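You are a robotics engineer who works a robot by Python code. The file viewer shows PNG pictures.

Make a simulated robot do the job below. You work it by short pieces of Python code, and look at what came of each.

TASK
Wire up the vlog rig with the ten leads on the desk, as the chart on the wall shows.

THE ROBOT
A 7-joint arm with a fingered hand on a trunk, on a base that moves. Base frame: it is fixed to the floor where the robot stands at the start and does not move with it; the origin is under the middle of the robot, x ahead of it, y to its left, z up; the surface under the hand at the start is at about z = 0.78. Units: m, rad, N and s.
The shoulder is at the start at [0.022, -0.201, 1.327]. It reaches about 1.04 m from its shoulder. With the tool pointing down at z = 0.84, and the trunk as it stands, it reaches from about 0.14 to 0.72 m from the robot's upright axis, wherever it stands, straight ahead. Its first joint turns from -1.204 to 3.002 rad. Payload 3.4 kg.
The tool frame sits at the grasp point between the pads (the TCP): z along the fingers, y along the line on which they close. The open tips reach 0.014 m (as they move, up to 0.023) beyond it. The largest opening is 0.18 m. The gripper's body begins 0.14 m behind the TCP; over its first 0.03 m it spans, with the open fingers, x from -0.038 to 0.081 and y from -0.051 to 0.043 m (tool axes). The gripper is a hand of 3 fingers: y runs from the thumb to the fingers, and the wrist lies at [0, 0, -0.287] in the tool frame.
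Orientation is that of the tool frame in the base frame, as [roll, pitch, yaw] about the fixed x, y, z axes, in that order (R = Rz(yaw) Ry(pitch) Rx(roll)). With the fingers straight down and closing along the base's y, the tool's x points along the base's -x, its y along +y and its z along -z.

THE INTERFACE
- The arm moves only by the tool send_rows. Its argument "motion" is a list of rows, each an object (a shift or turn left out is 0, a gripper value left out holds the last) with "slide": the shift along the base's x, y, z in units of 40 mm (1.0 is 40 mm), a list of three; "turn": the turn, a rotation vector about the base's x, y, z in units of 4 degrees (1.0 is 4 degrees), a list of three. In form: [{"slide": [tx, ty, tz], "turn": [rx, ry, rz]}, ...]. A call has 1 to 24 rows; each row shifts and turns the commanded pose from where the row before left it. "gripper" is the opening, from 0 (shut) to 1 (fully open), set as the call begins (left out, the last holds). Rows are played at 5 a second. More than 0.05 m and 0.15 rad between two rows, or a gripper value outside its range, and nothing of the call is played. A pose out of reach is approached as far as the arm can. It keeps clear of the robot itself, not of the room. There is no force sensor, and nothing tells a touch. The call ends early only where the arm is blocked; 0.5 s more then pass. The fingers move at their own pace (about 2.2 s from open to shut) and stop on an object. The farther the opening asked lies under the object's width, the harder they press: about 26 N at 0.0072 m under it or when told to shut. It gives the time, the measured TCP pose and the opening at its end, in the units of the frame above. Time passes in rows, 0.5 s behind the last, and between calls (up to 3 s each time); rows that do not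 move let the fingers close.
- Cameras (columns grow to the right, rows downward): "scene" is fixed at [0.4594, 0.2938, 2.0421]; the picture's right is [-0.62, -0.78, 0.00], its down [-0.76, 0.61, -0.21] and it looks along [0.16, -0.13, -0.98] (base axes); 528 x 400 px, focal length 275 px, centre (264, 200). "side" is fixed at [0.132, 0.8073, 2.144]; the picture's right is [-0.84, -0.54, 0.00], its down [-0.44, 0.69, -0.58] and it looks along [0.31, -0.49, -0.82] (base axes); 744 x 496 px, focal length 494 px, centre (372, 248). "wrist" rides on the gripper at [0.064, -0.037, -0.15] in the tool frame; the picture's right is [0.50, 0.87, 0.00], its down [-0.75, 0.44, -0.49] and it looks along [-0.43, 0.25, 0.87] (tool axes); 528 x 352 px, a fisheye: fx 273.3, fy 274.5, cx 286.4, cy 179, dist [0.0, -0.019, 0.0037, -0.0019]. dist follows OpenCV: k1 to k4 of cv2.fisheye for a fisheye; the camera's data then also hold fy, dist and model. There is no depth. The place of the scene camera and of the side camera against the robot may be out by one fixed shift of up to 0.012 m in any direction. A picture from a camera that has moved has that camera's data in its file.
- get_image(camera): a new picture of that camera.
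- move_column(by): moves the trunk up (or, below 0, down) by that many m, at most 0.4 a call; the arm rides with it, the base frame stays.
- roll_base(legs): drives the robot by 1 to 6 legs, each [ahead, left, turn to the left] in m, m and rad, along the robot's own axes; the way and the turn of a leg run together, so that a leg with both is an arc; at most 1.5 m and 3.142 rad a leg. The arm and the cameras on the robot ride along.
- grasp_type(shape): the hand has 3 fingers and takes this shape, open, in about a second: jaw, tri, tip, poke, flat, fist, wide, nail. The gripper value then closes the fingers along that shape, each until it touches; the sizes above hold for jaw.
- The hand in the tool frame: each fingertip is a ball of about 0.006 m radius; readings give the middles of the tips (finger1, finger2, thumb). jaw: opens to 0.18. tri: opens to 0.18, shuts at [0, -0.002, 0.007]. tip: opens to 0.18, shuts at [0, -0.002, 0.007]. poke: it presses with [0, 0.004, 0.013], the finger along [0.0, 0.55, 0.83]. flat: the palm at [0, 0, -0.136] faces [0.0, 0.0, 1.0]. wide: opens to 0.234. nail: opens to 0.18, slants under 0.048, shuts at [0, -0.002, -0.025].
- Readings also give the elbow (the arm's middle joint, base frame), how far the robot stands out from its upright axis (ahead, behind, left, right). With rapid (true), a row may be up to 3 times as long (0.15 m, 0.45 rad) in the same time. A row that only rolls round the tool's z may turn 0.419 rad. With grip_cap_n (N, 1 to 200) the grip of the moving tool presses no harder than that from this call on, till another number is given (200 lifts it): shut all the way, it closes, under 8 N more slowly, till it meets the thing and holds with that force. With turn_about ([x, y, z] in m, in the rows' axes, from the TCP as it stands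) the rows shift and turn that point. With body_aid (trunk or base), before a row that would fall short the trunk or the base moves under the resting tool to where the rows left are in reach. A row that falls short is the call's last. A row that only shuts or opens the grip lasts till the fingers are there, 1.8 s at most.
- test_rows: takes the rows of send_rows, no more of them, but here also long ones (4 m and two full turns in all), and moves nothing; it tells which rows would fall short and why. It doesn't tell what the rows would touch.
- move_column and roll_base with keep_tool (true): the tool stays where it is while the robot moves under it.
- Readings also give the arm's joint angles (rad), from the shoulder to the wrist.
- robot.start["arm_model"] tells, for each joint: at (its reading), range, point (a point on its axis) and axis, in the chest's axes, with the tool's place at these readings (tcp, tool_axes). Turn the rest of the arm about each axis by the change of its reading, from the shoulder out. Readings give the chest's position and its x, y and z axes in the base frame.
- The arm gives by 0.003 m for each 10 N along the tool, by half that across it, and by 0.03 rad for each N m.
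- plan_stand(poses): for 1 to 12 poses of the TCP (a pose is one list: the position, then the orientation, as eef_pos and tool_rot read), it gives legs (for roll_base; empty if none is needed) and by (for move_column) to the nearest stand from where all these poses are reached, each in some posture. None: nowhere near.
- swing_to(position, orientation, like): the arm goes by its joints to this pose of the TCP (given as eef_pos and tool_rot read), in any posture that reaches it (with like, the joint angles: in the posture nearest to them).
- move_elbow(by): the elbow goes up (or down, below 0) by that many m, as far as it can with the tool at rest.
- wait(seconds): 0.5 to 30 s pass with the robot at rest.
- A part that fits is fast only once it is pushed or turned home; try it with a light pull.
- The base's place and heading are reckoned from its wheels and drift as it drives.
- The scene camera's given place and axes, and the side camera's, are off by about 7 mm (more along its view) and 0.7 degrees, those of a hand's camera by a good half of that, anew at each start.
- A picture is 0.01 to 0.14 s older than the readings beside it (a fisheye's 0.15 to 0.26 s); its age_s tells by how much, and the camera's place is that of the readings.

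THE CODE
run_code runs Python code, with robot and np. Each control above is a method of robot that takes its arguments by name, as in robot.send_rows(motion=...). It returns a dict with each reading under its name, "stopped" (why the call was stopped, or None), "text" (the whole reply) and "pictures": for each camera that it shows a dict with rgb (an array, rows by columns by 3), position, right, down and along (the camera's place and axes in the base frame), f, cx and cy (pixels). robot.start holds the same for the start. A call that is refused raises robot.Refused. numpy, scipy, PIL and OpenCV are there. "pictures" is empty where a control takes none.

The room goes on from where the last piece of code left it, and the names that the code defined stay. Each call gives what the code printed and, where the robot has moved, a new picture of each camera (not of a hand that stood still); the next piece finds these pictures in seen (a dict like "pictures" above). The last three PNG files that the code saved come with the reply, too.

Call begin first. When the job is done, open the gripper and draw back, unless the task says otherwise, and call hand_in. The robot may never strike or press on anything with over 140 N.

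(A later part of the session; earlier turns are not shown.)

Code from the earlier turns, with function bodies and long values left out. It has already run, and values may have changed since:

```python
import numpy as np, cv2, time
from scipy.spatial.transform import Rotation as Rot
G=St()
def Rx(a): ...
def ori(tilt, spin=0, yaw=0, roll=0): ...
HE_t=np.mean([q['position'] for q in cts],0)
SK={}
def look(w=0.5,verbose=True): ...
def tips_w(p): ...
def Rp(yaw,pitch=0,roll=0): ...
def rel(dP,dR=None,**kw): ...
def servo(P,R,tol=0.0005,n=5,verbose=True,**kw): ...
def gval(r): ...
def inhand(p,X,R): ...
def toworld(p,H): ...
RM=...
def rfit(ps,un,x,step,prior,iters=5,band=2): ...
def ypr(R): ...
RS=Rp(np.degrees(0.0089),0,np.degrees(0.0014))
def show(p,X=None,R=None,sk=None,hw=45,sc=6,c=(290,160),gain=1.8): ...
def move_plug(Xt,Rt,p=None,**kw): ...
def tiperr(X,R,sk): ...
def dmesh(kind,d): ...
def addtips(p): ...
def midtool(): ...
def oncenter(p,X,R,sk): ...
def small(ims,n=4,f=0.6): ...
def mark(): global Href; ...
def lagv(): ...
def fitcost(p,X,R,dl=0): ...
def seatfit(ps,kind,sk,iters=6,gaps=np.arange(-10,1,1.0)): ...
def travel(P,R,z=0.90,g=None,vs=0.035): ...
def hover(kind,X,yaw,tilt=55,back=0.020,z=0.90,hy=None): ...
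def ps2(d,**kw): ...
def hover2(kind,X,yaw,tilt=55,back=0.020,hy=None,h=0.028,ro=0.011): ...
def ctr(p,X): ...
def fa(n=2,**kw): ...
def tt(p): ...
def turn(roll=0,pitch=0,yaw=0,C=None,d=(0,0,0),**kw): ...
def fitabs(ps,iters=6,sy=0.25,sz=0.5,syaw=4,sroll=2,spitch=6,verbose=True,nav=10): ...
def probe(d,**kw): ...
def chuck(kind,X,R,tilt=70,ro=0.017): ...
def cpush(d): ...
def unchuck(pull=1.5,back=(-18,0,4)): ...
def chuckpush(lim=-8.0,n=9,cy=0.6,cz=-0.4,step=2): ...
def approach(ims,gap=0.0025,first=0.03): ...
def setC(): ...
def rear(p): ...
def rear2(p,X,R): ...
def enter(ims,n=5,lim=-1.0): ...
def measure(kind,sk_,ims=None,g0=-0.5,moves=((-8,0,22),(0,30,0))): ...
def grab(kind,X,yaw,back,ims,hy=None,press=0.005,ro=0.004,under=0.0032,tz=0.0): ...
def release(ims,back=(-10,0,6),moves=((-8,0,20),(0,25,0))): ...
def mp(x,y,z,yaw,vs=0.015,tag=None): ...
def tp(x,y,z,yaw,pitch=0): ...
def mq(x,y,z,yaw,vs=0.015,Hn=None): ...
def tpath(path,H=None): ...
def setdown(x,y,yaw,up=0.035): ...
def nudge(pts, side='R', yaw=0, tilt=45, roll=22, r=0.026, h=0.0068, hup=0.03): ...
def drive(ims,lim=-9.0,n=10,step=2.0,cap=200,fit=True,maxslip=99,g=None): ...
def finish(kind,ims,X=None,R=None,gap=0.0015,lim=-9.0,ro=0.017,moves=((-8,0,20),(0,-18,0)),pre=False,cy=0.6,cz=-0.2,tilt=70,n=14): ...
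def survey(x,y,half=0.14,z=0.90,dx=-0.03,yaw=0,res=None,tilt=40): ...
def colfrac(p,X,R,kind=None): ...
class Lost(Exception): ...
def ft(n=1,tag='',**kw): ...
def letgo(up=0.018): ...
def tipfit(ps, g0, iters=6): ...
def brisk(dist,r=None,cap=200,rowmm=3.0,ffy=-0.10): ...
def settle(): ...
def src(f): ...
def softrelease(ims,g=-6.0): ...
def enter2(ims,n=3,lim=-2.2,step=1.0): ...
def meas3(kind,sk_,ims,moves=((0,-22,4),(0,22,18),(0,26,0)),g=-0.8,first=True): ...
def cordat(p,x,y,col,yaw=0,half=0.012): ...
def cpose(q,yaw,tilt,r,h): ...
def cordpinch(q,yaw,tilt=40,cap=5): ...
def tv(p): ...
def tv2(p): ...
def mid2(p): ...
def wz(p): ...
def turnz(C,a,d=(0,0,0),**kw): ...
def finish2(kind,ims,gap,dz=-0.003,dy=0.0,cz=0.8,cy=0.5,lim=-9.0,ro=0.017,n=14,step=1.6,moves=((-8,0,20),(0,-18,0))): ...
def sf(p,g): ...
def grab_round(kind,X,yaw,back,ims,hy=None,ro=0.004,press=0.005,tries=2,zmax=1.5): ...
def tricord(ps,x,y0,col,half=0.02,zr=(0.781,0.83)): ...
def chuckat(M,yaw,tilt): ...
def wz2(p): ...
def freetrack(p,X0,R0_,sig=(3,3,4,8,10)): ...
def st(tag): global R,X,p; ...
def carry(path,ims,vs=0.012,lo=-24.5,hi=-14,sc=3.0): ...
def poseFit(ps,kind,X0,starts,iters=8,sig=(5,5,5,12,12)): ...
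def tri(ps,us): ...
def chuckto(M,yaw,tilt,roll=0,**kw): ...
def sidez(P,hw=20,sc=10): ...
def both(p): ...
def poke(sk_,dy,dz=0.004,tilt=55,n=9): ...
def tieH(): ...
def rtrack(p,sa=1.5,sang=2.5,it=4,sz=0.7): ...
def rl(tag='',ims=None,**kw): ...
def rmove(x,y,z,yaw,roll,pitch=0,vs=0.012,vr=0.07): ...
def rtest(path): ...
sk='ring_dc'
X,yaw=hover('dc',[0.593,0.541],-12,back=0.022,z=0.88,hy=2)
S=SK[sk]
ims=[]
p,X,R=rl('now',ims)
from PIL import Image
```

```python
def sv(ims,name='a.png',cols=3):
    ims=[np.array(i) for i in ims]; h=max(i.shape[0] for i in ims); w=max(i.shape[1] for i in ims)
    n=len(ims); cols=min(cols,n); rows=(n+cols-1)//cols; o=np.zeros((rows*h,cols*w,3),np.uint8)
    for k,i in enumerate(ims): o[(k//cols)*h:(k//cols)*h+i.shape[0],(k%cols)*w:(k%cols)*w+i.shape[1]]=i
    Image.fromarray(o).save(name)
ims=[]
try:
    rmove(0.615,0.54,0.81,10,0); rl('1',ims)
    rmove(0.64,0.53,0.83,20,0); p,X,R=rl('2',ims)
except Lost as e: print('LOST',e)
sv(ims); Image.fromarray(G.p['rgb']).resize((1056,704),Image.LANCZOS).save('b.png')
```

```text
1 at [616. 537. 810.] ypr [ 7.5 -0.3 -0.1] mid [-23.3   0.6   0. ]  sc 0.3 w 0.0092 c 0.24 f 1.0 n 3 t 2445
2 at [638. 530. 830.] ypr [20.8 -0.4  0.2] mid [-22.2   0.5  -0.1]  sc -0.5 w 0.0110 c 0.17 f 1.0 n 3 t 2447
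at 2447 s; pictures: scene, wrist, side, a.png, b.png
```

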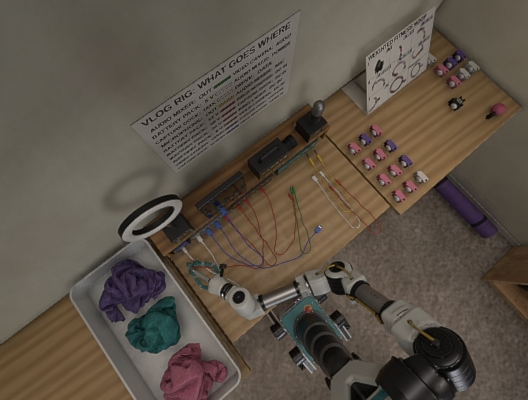

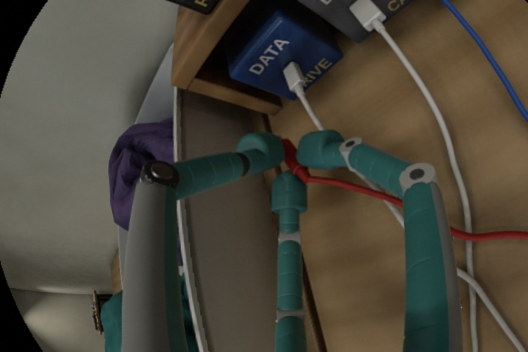

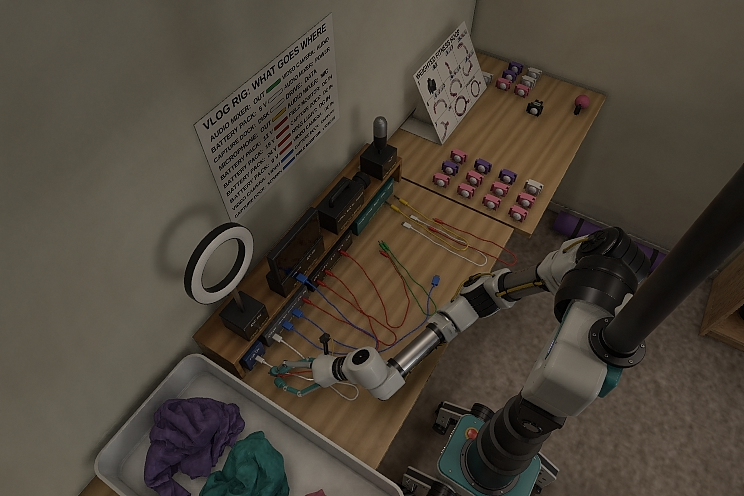

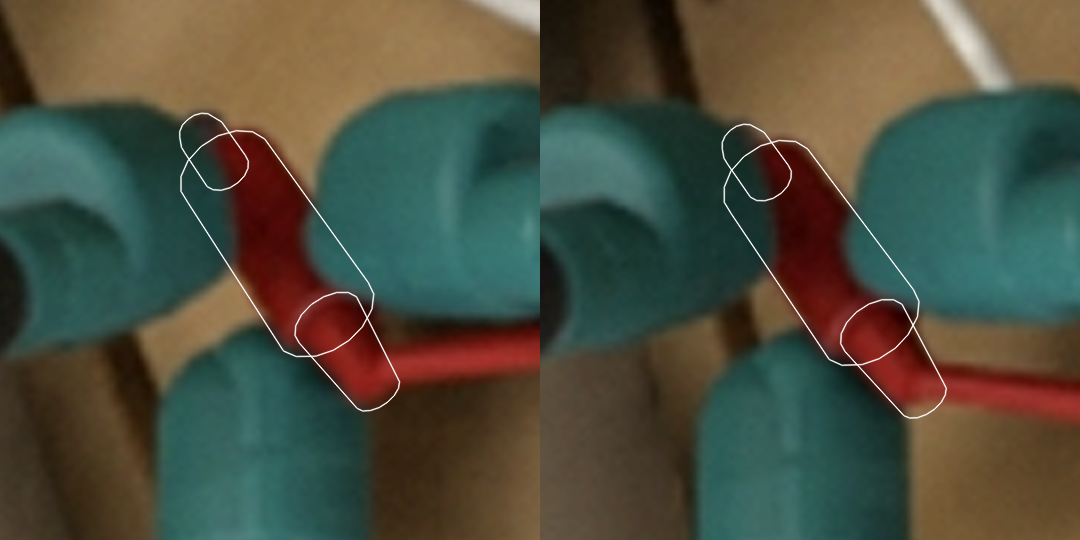

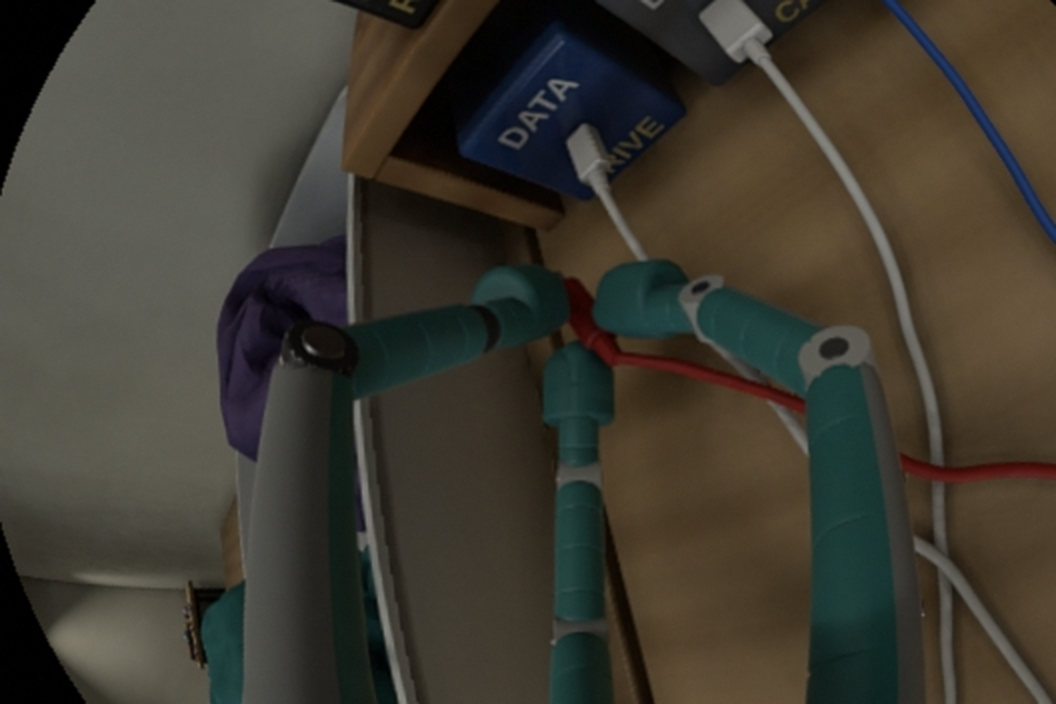

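```python
ims=[]
try:
    rmove(0.672,0.548,0.848,28,10); p,X,R=rl('3',ims)
    if abs(G.m[2])<2.5 and G.m[0]>-25:
        rmove(0.655,0.505,0.86,15,45); p,X,R=rl('4',ims)
except Lost as e: print('LOST',e)
sv(ims); Image.fromarray(G.p['rgb']).resize((1056,704),Image.LANCZOS).save('b.png')
```

```text
3 at [672. 548. 848.] ypr [28.4 -0.7  9.8] mid [-23.1   0.7   0.1]  sc -1.0 w 0.0096 c 0.16 f 0.8 n 4 t 2449
4 at [655. 507. 862.] ypr [14.1  0.6 44.9] mid [-22.4   0.6   0.1]  sc -1.0 w 0.0105 c 0.28 f 0.9 n 11 t 2453
at 2453 s; pictures: scene, wrist, side, a.png, b.png
```

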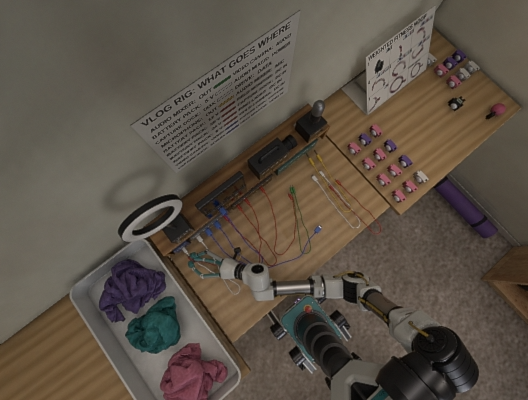

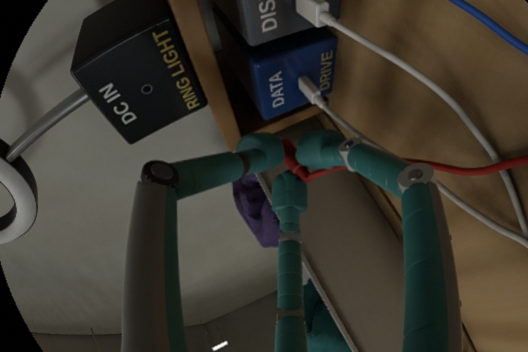

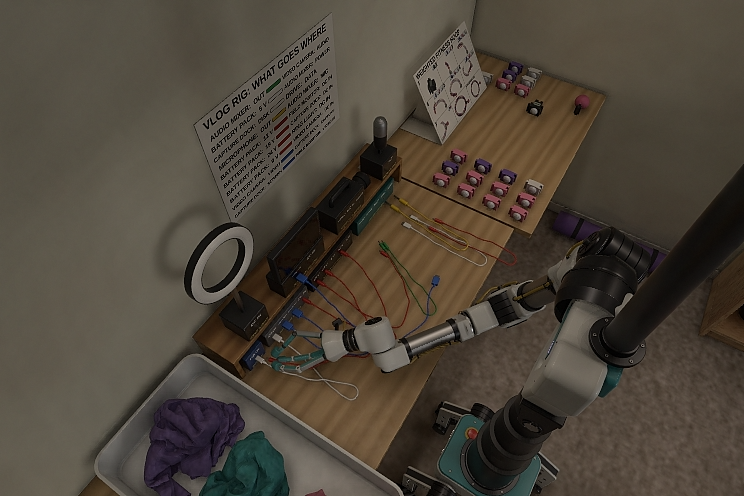

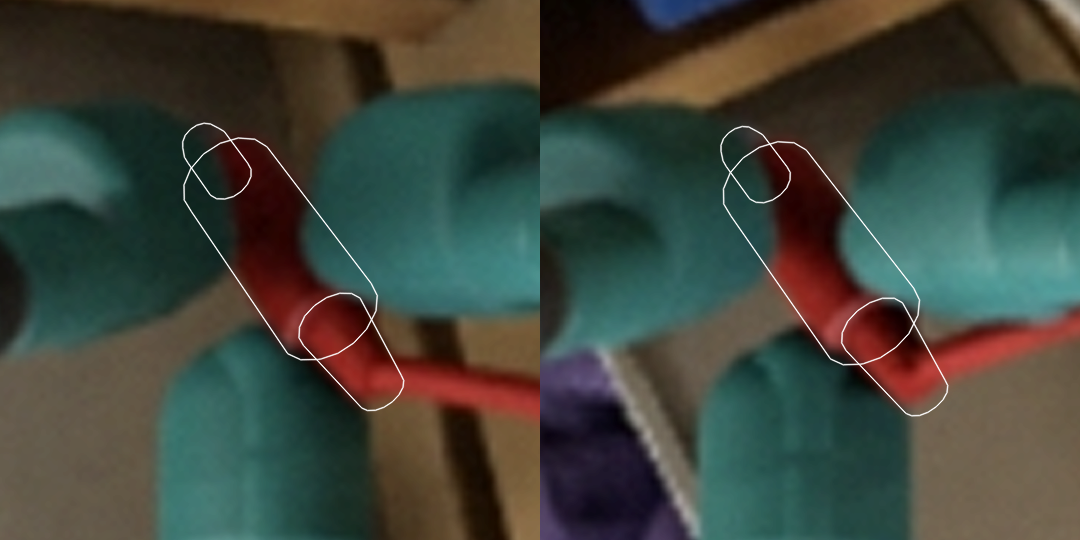

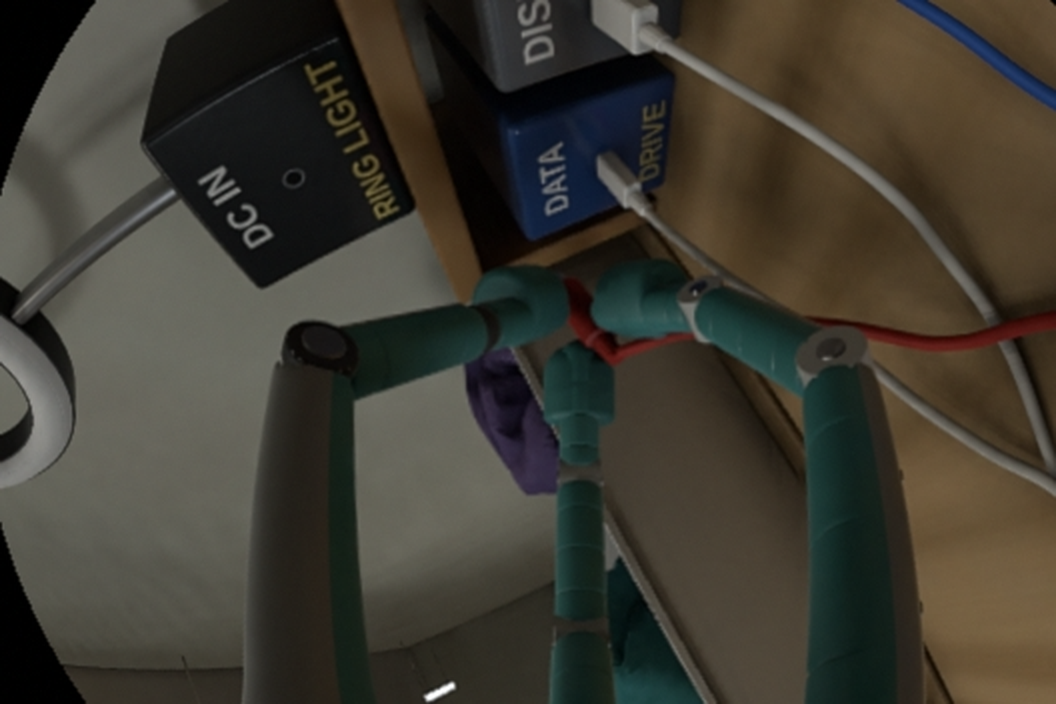

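```python
def rtarget(gap,roll=60,dy=0,dz=0):
    return SK[sk]+RS@np.array([-gap-RM[G.kind]['Lt']*1e-3,dy,dz]),RS@Rx(roll)
def okgrip(): return abs(G.m[2])<2.5 and G.m[0]>-25.5
ims=[]
try:
    tieH(); move_plug(*rtarget(0.022),vs=0.014,vr=0.07); mark(); p,X,R=rl('far',ims)
    if okgrip():
        tieH(); move_plug(*rtarget(0.004),vs=0.008,vr=0.05); mark(); p,X,R=rl('4',ims)
except Lost as e: print('LOST',e)
sv(ims); Image.fromarray(G.p['rgb']).resize((1056,704),Image.LANCZOS).save('b.png')
```

```text
far tip [-22.3  -0.7  -0.6] ypr [-0.5 -2.1 59.9] mid [-22.4   0.7   0.1] oc [-21.6  -0.   -0.6  -1. ] lag [ 28.7 -40.4  69.1] sc 0.6 w 0.0103 c 0.28 f 0.7 n 11 t 2456
4 tip [-3.8 -0.8  0.3] ypr [-0.8  1.1 60.3] mid [-22.2   0.6  -0.1] oc [-3.  -0.   0.3 -1.1] lag [18.7  0.2 -1.2] sc 0.8 w 0.0099 c 0.27 f 0.8 n 9 t 2457
at 2457 s; pictures: scene, wrist, side, a.png, b.png
```

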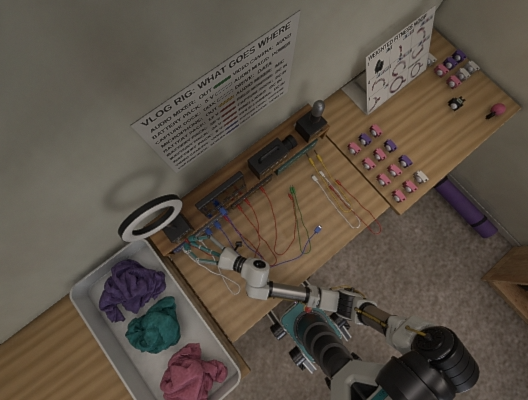

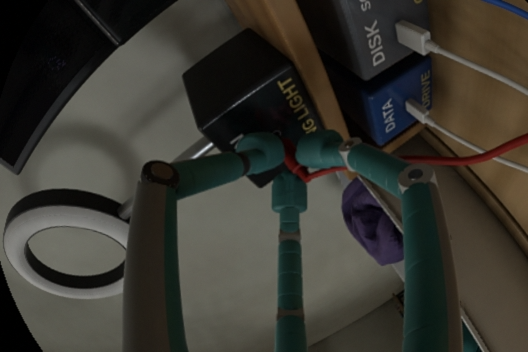

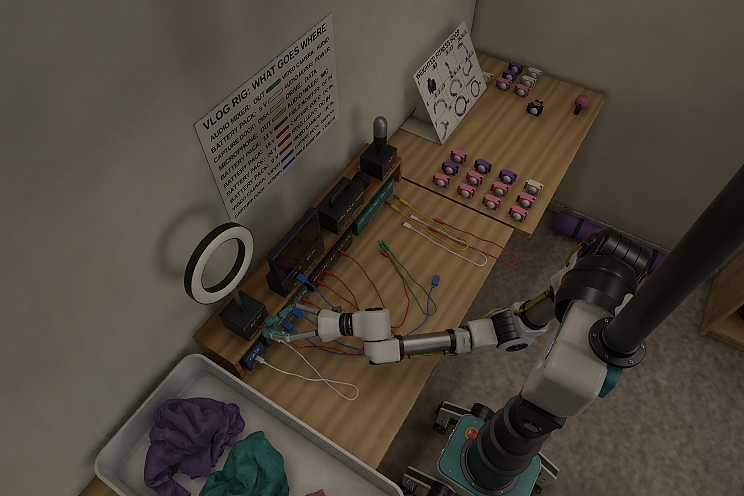

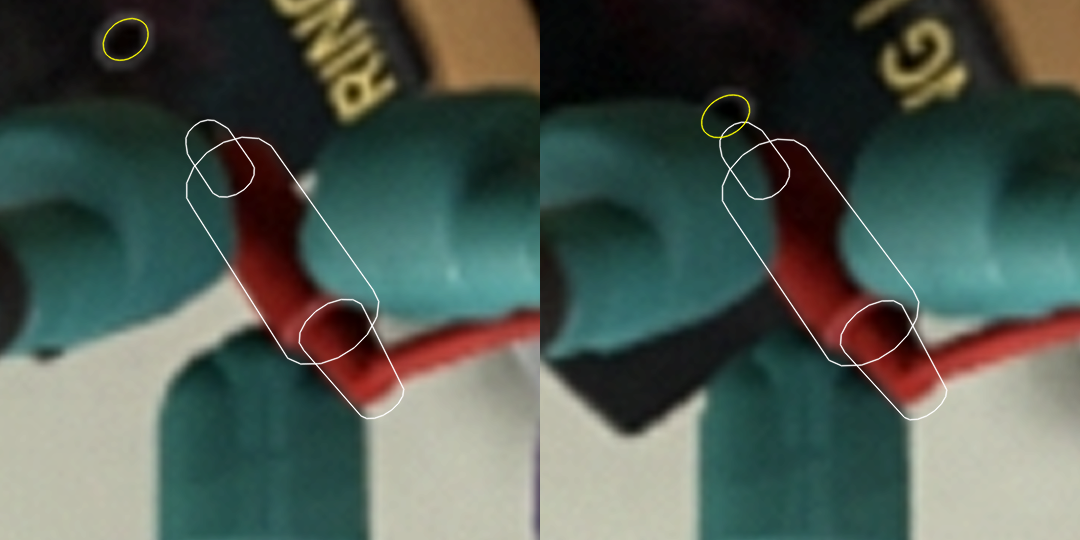

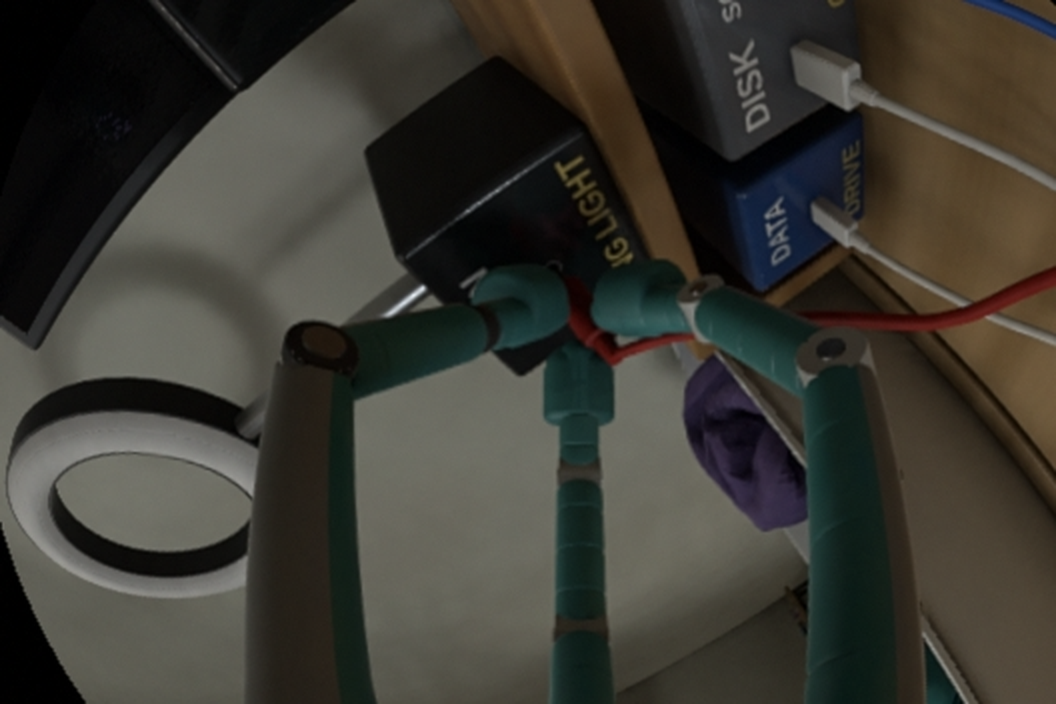

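```python
def renter(ims,n=5,lim=-1.2):
    setC(); p=G.p; X,R=toworld(p,G.H); e=tiperr(X,R,sk); d=[max(-e[0]-0.3,0.5),-e[1]*0.7,-e[2]*0.7]
    for k in range(n):
        rel(RS@np.array(d)*1e-3,vs=0.0015); p,X,R=rl('in'); r=rear(p); print('      rear',np.round(r,1),'depth %.1f'%(r[0]+G.back*1e3+RM[G.kind]['Lt']))
        if (lagv()[0]<lim and k>0) or not okgrip(): break
        d=[1.2,-r[1]*0.6,-r[2]*0.6]
    ims.append(show(p,X,R,sk)); return p,X,R
ims=[]
try:
    mark(); rel(RS@np.array([1.3,0.6,-0.2])*1e-3,vs=0.002); p,X,R=rl('al',ims); mark()
    e=tiperr(X,R,sk)
    if np.abs(e[1:]).max()<0.8 and okgrip(): renter(ims,n=4)
except Lost as e: print('LOST',e)
sv(ims); Image.fromarray(G.p['rgb']).resize((1056,704),Image.LANCZOS).save('b.png')
```

```text
al tip [-2.5  0.6  0.5] ypr [-0.9  1.3 60.3] mid [-22.1   0.5   0. ] oc [-3.1 -0.   0.5  0.8] lag [0.1 0.7 0.3] sc -0.3 w 0.0098 c 0.26 f 0.8 n 9 t 2458
in tip [-0.3 -2.4 -0.1] ypr [-3.7  2.2 60.5] mid [-22.3   0.7  -0. ] oc [ 2.2  0.  -0.1 -3.5] lag [-0.2 -1.  -0.6] sc -0.3 w 0.0099 c 0.28 f 0.9 n 9 t 2459
      rear [-31.9  -0.3  -1.2] depth -0.5
in tip [ 0.4 -3.1  0.4] ypr [-5.9  1.5 60.7] mid [-22.7   0.6   0.3] oc [ 3.5 -0.   0.5 -4.4] lag [-1.  -0.8 -0.3] sc -0.3 w 0.0100 c 0.28 f 0.8 n 9 t 2460
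      rear [-31.5   0.   -0.2] depth -0.1
in tip [ 1.1 -2.6  0.1] ypr [-5.7  1.4 60.7] mid [-22.4   0.7   0.2] oc [ 3.8 -0.   0.1 -3.8] lag [-1.1 -0.4 -0.7] sc -0.3 w 0.0098 c 0.27 f 0.8 n 9 t 2462
      rear [-30.5   0.4  -0.5] depth 1.0
in tip [ 1.5 -2.4  0.1] ypr [-4.1  1.4 60.6] mid [-21.8   0.7   0.3] oc [ 3.9 -0.   0.1 -3.5] lag [-1.4 -0.9 -1.1] sc -1.1 w 0.0110 c 0.29 f 0.7 n 8 t 2463
      rear [-29.6  -0.3  -0.6] depth 1.9
at 2463 s; pictures: scene, wrist, side, a.png, b.png
```

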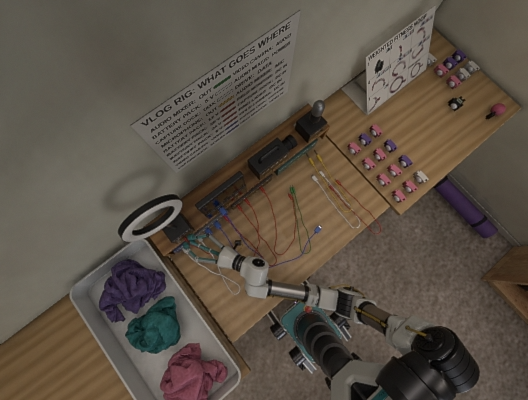

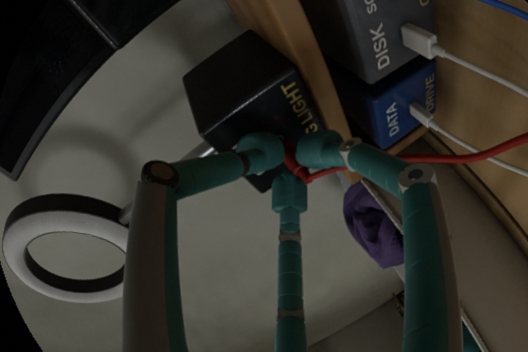

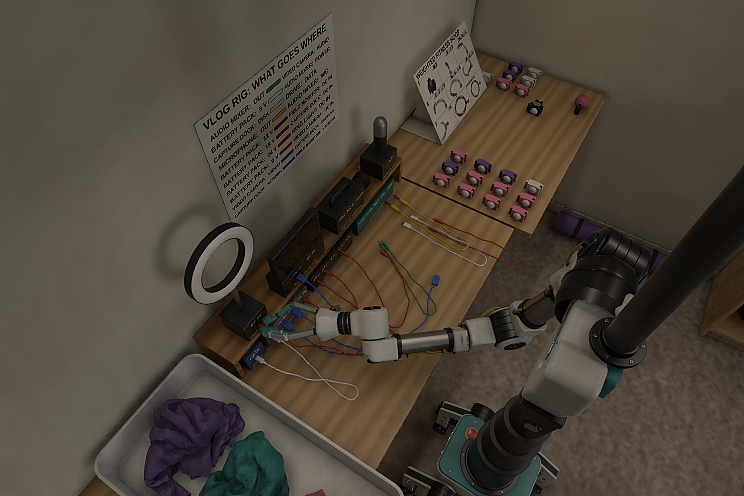

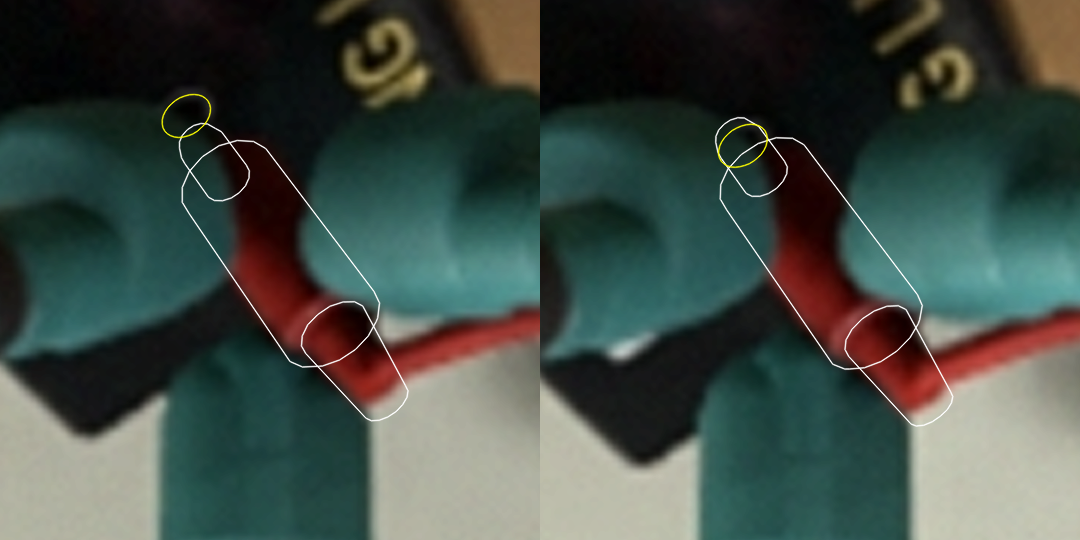

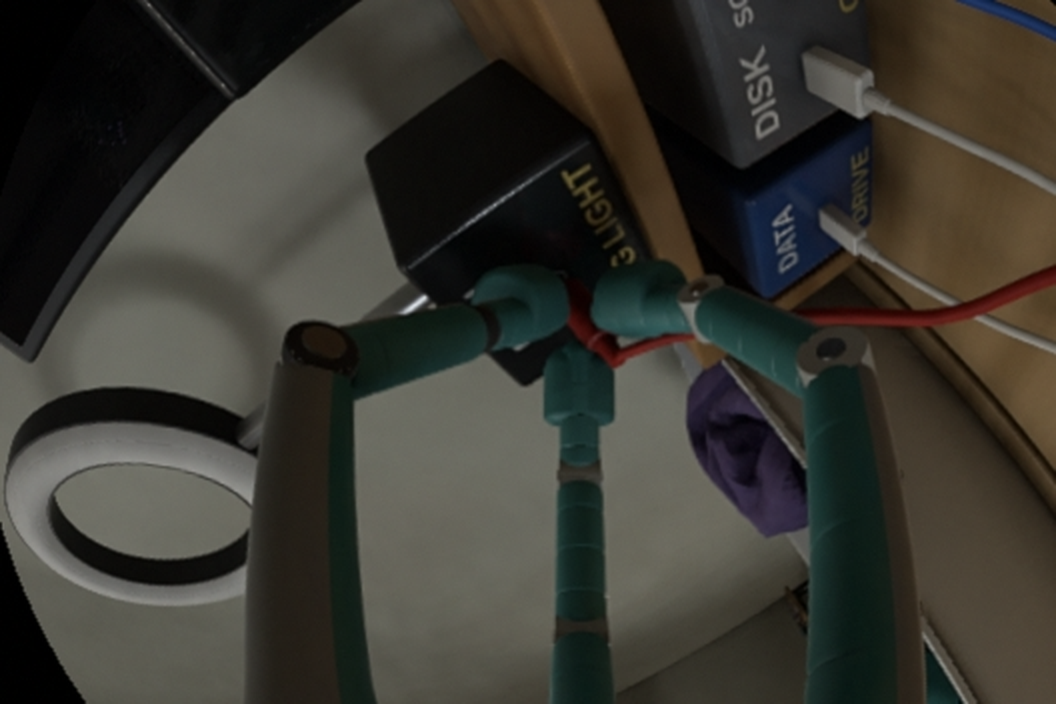

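```python
def rdrive(ims,lim=-6.5,n=6,step=1.5,cap=8,maxslip=2.5):
    e=rear(G.p); m0=-G.back*1e3
    for k in range(n):
        kw=dict(grip_cap_n=cap) if k==0 else {}
        rel(RS@np.array([step if k else 1.0,-np.clip(e[1],-1.5,1.5)*0.6,-np.clip(e[2],-1.5,1.5)*0.7])*1e-3,vs=0.002,**kw)
        p,X,R=rl('dr',ims); e=rear(p); l=lagv(); th=(tips_w(p)[2]-SK[sk])@RS*1e3; sl=G.m[0]-m0
        print('      rear',np.round(e,1),'depth %.1f slip %.1f thumb %.1f'%(e[0]+G.back*1e3+RM[G.kind]['Lt']-sl,sl,th[0]))
        if l[0]<lim or th[0]>-6.5 or sl>maxslip or abs(G.m[2])>2.5: break
    return p,X,R
ims=[]
try: rdrive(ims,n=3)
except Lost as e: print('LOST',e)
sv(ims); Image.fromarray(G.p['rgb']).resize((1056,704),Image.LANCZOS).save('b.png')
```

```text
dr tip [ 1.3 -2.   0.2] ypr [-4.9  1.9 60.6] mid [-20.6   0.9   0.5] oc [ 3.3 -0.   0.2 -2.9] lag [-1.5 -0.5 -1.5] sc -0.7 w 0.0092 c 0.31 f 0.8 n 8 t 2464
      rear [-28.7   0.3  -0.5] depth 1.3 slip 1.5 thumb -20.6
dr tip [ 3.2 -1.9  1.4] ypr [-4.1  3.3 60.5] mid [-20.2   0.9   1.1] oc [ 5.1 -0.   1.4 -2.7] lag [-0.9 -1.  -1. ] sc 1.2 w 0.0091 c 0.33 f 0.6 n 8 t 2465
      rear [-26.5  -0.4   0.3] depth 3.1 slip 1.9 thumb -18.4
dr tip [ 4.8 -1.7  2.6] ypr [-4.2  5.5 60.6] mid [-19.9   1.1   1.5] oc [ 6.4 -0.1  2.7 -2.3] lag [-0.7 -1.2 -0.6] sc 0.4 w 0.0095 c 0.36 f 0.7 n 8 t 2467
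      rear [-24.9  -0.4   0.5] depth 4.4 slip 2.2 thumb -16.8
at 2467 s; pictures: scene, wrist, side, a.png, b.png
```

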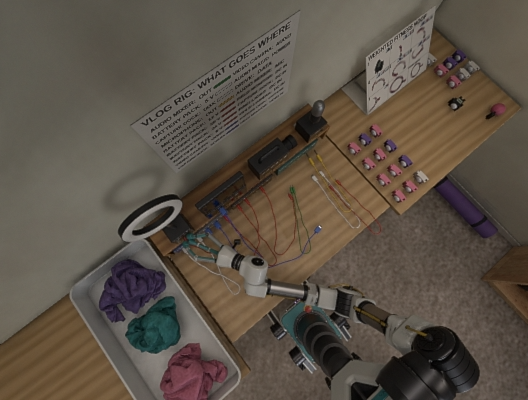

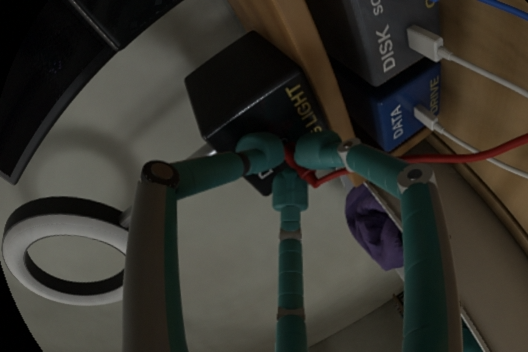

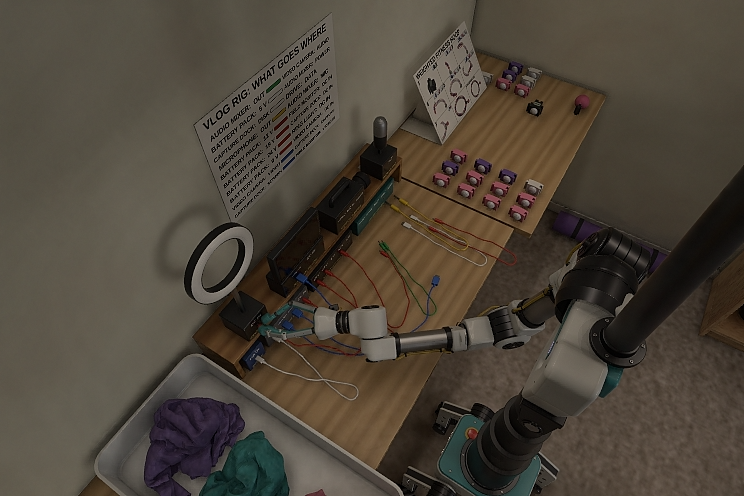

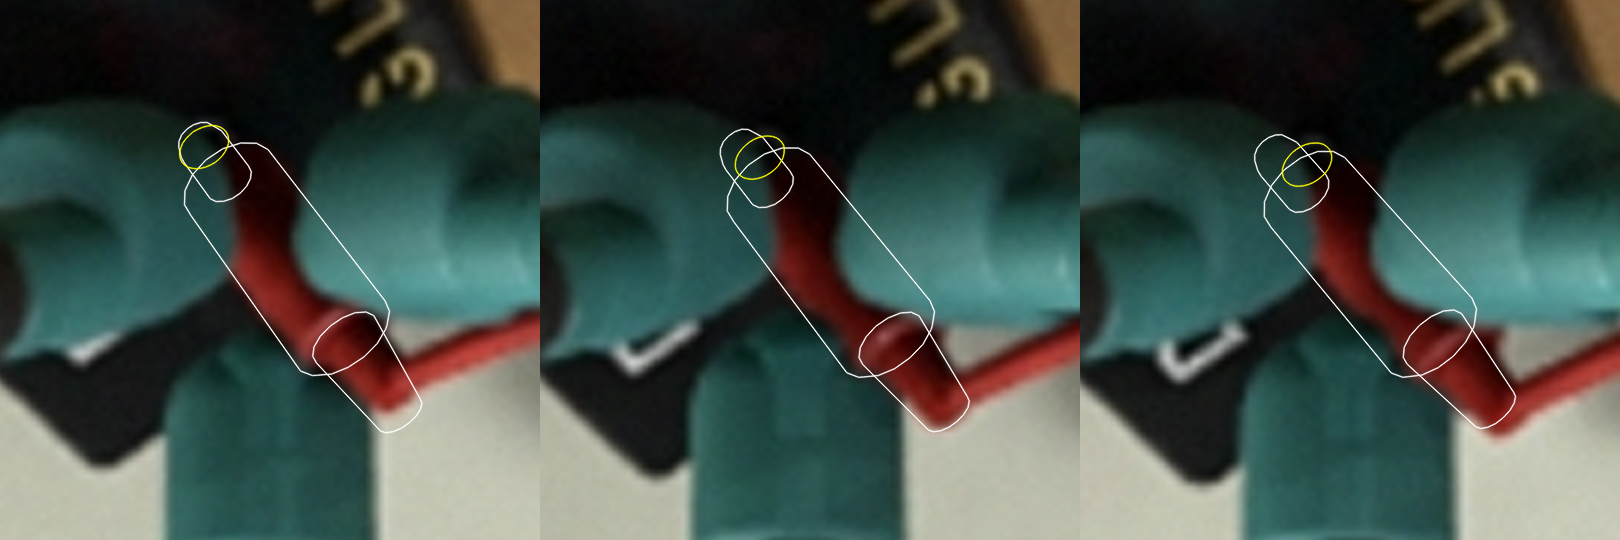

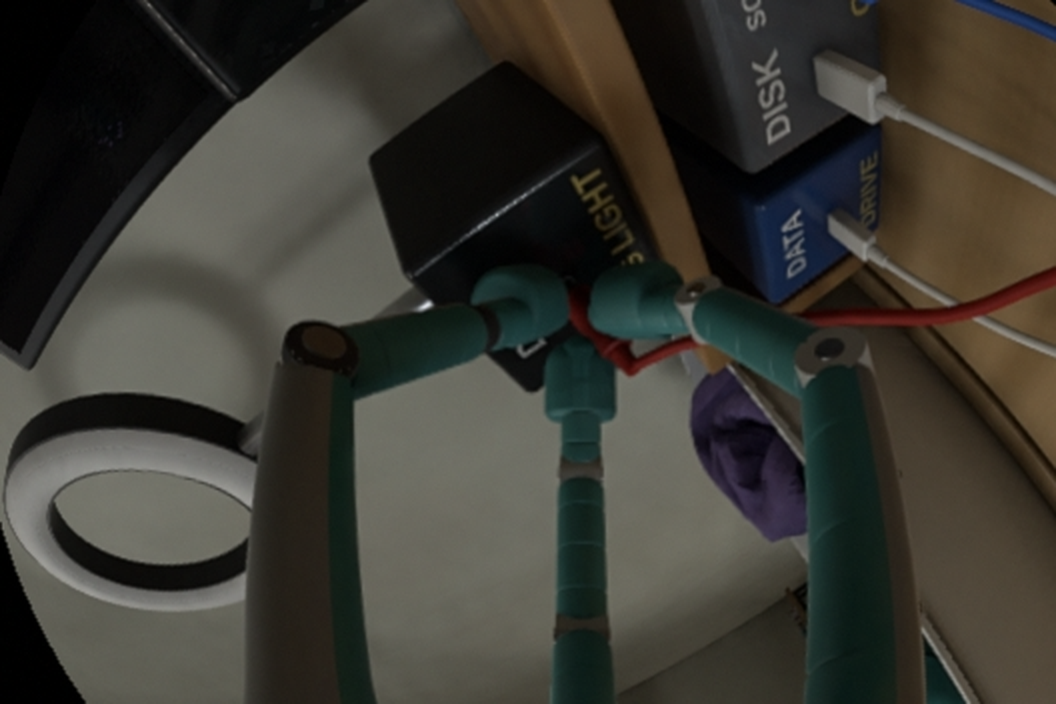

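```python
ims=[]
rel([0,0,0],gripper=gval(0.0138),grip_cap_n=3,hold=0)
rel(RS@np.array([0,3.7,-2.3])*1e-3,vs=0.0025)
rel([0,0,0],gripper=gval(0.0088),grip_cap_n=4,hold=3)
p=look(0.5,False)
x,(m_,X,R)=seatfit([p],'dc',sk,8,gaps=[-6.0]); ims.append(show(p,X,R,sk)); ims.append(show(p)); print('col',colfrac(p,X,R),G.r['width'],np.round((tips_w(p)-SK[sk])@RS*1e3,1),np.round(lagv(),1))
sv(ims); Image.fromarray(G.p['rgb']).resize((1056,704),Image.LANCZOS).save('b.png')
```

```text
ring_dc body front (gap,y,z) [-6.33  0.15  0.37] ypr [ 0.6  2.  -0. ] dl 0.78 cost 0.44
col 1.0 0.0096 [[-23.   -0.5 -11.7]
 [-22.9   9.    6.4]
 [-15.3  -6.8   5.5]] [ 0.7  0.2 -0.9]
at 2470 s; pictures: scene, wrist, side, a.png, b.png
```

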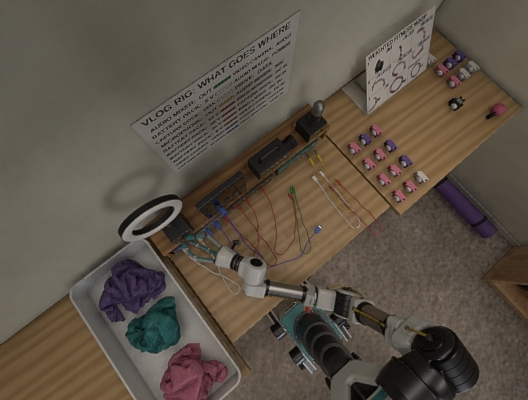

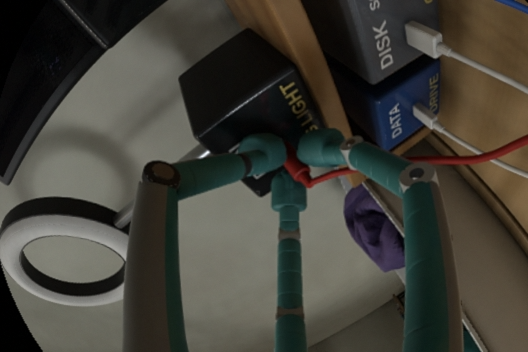

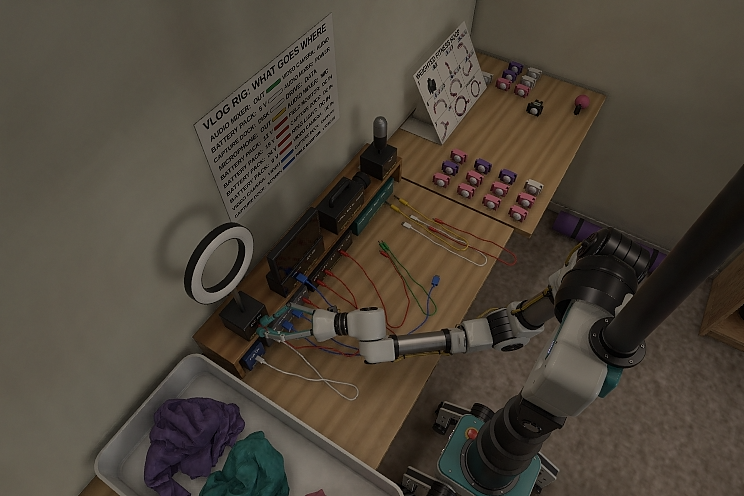

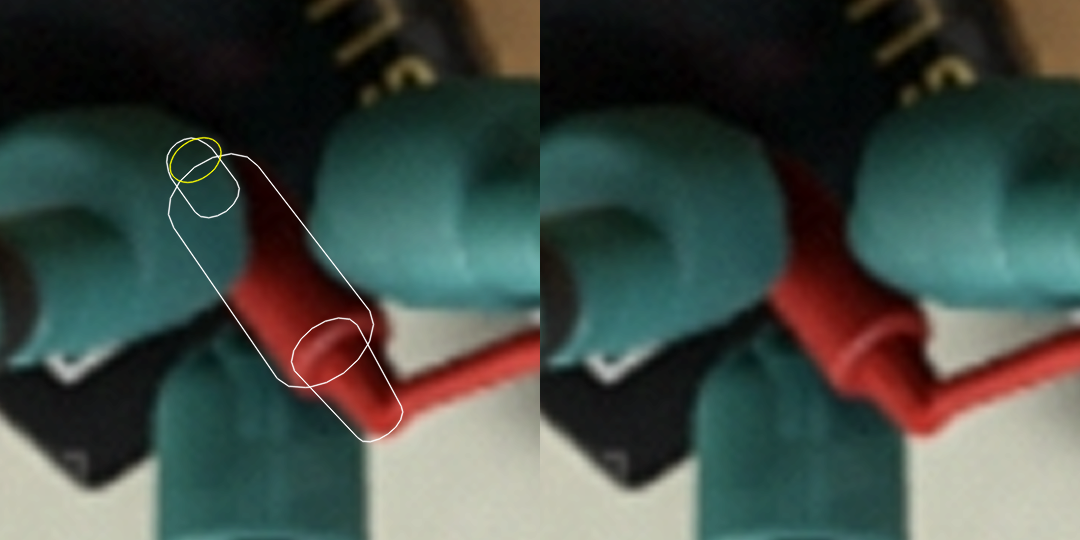

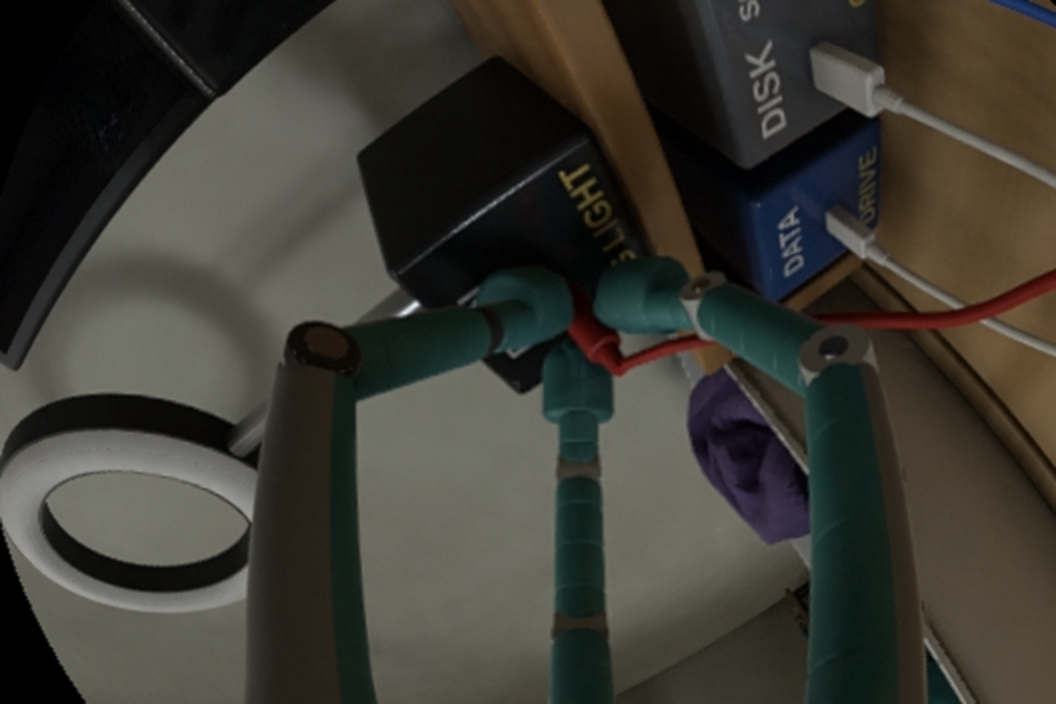

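```python
def circ(p):
    t=(tips_w(p)-SK[sk])@RS*1e3; q=t[:,1:]; A=2*(q[1:]-q[0]); b=(q[1:]**2).sum(1)-(q[0]**2).sum(); c=np.linalg.solve(A,b)
    return np.r_[t[2,0],c],np.linalg.norm(q[0]-c)
def tdrive(ims,g,lim=-9.0,n=8,step=1.5,cap=200,cy=0.0,cz=0.0,first=0.5):
    c,_=circ(G.p); th0=c[0]
    for k in range(n):
        kw=dict(grip_cap_n=cap) if k==0 else {}
        rel(RS@np.array([step if k else first,np.clip(cy-c[1],-1.5,1.5)*0.6,np.clip(cz-c[2],-1.5,1.5)*0.7])*1e-3,vs=0.002,**kw)
        p=look(0.5,False); c,rr=circ(p); l=lagv()
        import io,contextlib
        with contextlib.redirect_stdout(io.StringIO()): x,(m_,X,R)=seatfit([p],G.kind,sk,6,gaps=[min(g+(step*0.6 if k else 0),-0.3)])
        g=x[0]; print('td thumb x,cy,cz',np.round(c,1),'r %.1f'%rr,'lag',np.round(l,1),'gap %.1f'%g,np.round(x[1:],1),'w',G.r['width']); ims.append(show(p,X,R,sk))
        if l[0]<lim or c[0]>-6.5: break
    G.gap=g; return p,X,R
ims=[]; mark()
p,X,R=tdrive(ims,-7.0,n=2,cap=10)
sv(ims)
```

```text
td thumb x,cy,cz [-18.4   1.3   0.3] r 10.2 lag [-0.6 -0.1  0. ] gap -7.5 [-0.   0.   0.7  0.6  0.3 -0. ] w 0.0087
td thumb x,cy,cz [-17.5   0.6   0.4] r 9.8 lag [-1.3 -0.6  0.3] gap -7.0 [-0.   0.2  1.4  1.2  0.4 -0. ] w 0.0089
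at 2473 s; pictures: scene, wrist, side, a.png
```

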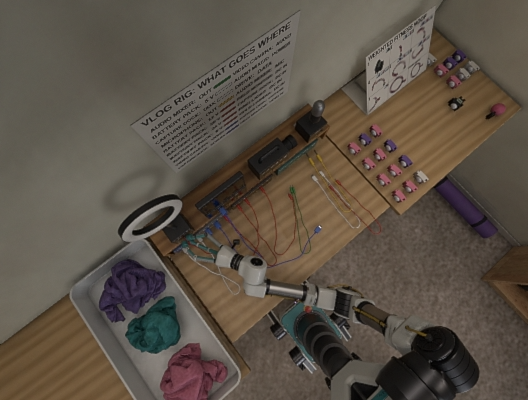

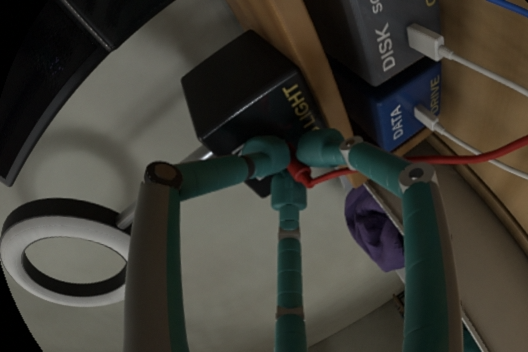

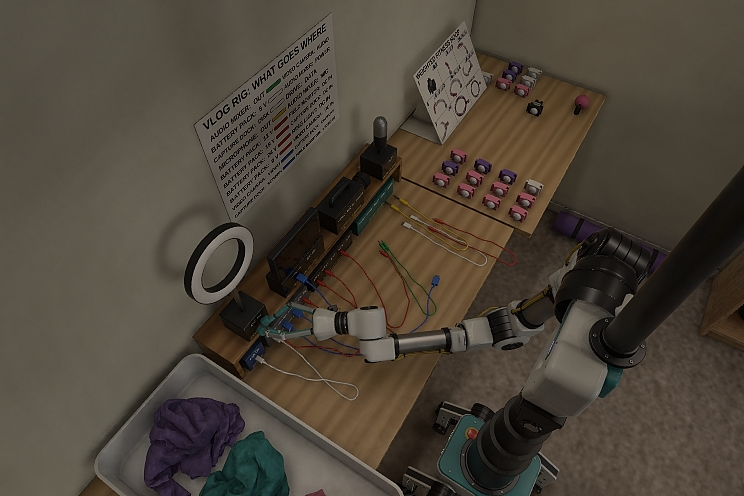

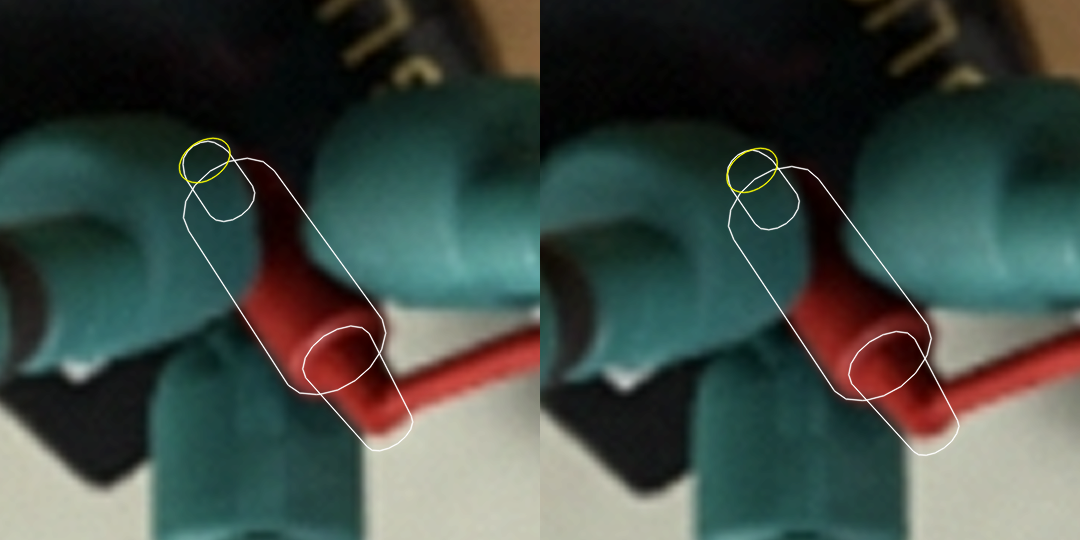

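```python
ims=[]
p,X,R=tdrive(ims,G.gap,n=4,cap=20,first=1.5)
sv(ims,cols=2)
```

```text
td thumb x,cy,cz [-18.1  -0.3  -1.1] r 9.9 lag [-2.2 -0.5  0.5] gap -10.0 [-0.1 -0.1 10.2  0.   0.6 -0. ] w 0.0087
td thumb x,cy,cz [-20.    3.4  -0.8] r 10.1 lag [-2.2 -1.3  0.7] gap -10.5 [-0.4  0.1 -0.1  1.1 -0.  -0. ] w 0.0075
td thumb x,cy,cz [-11.6  -3.    2.2] r 9.0 lag [-1.6 -2.1  0.4] gap -10.1 [-0.3 -0.2  1.3  0.9  0.3 -0. ] w 0.0056
td thumb x,cy,cz [-10.5  -2.9   1.3] r 9.0 lag [-2.  -2.7  0.8] gap -10.5 [ 0.1  1.   5.7  3.9  0.4 -0. ] w 0.0055
at 2478 s; pictures: scene, wrist, side, a.png
```

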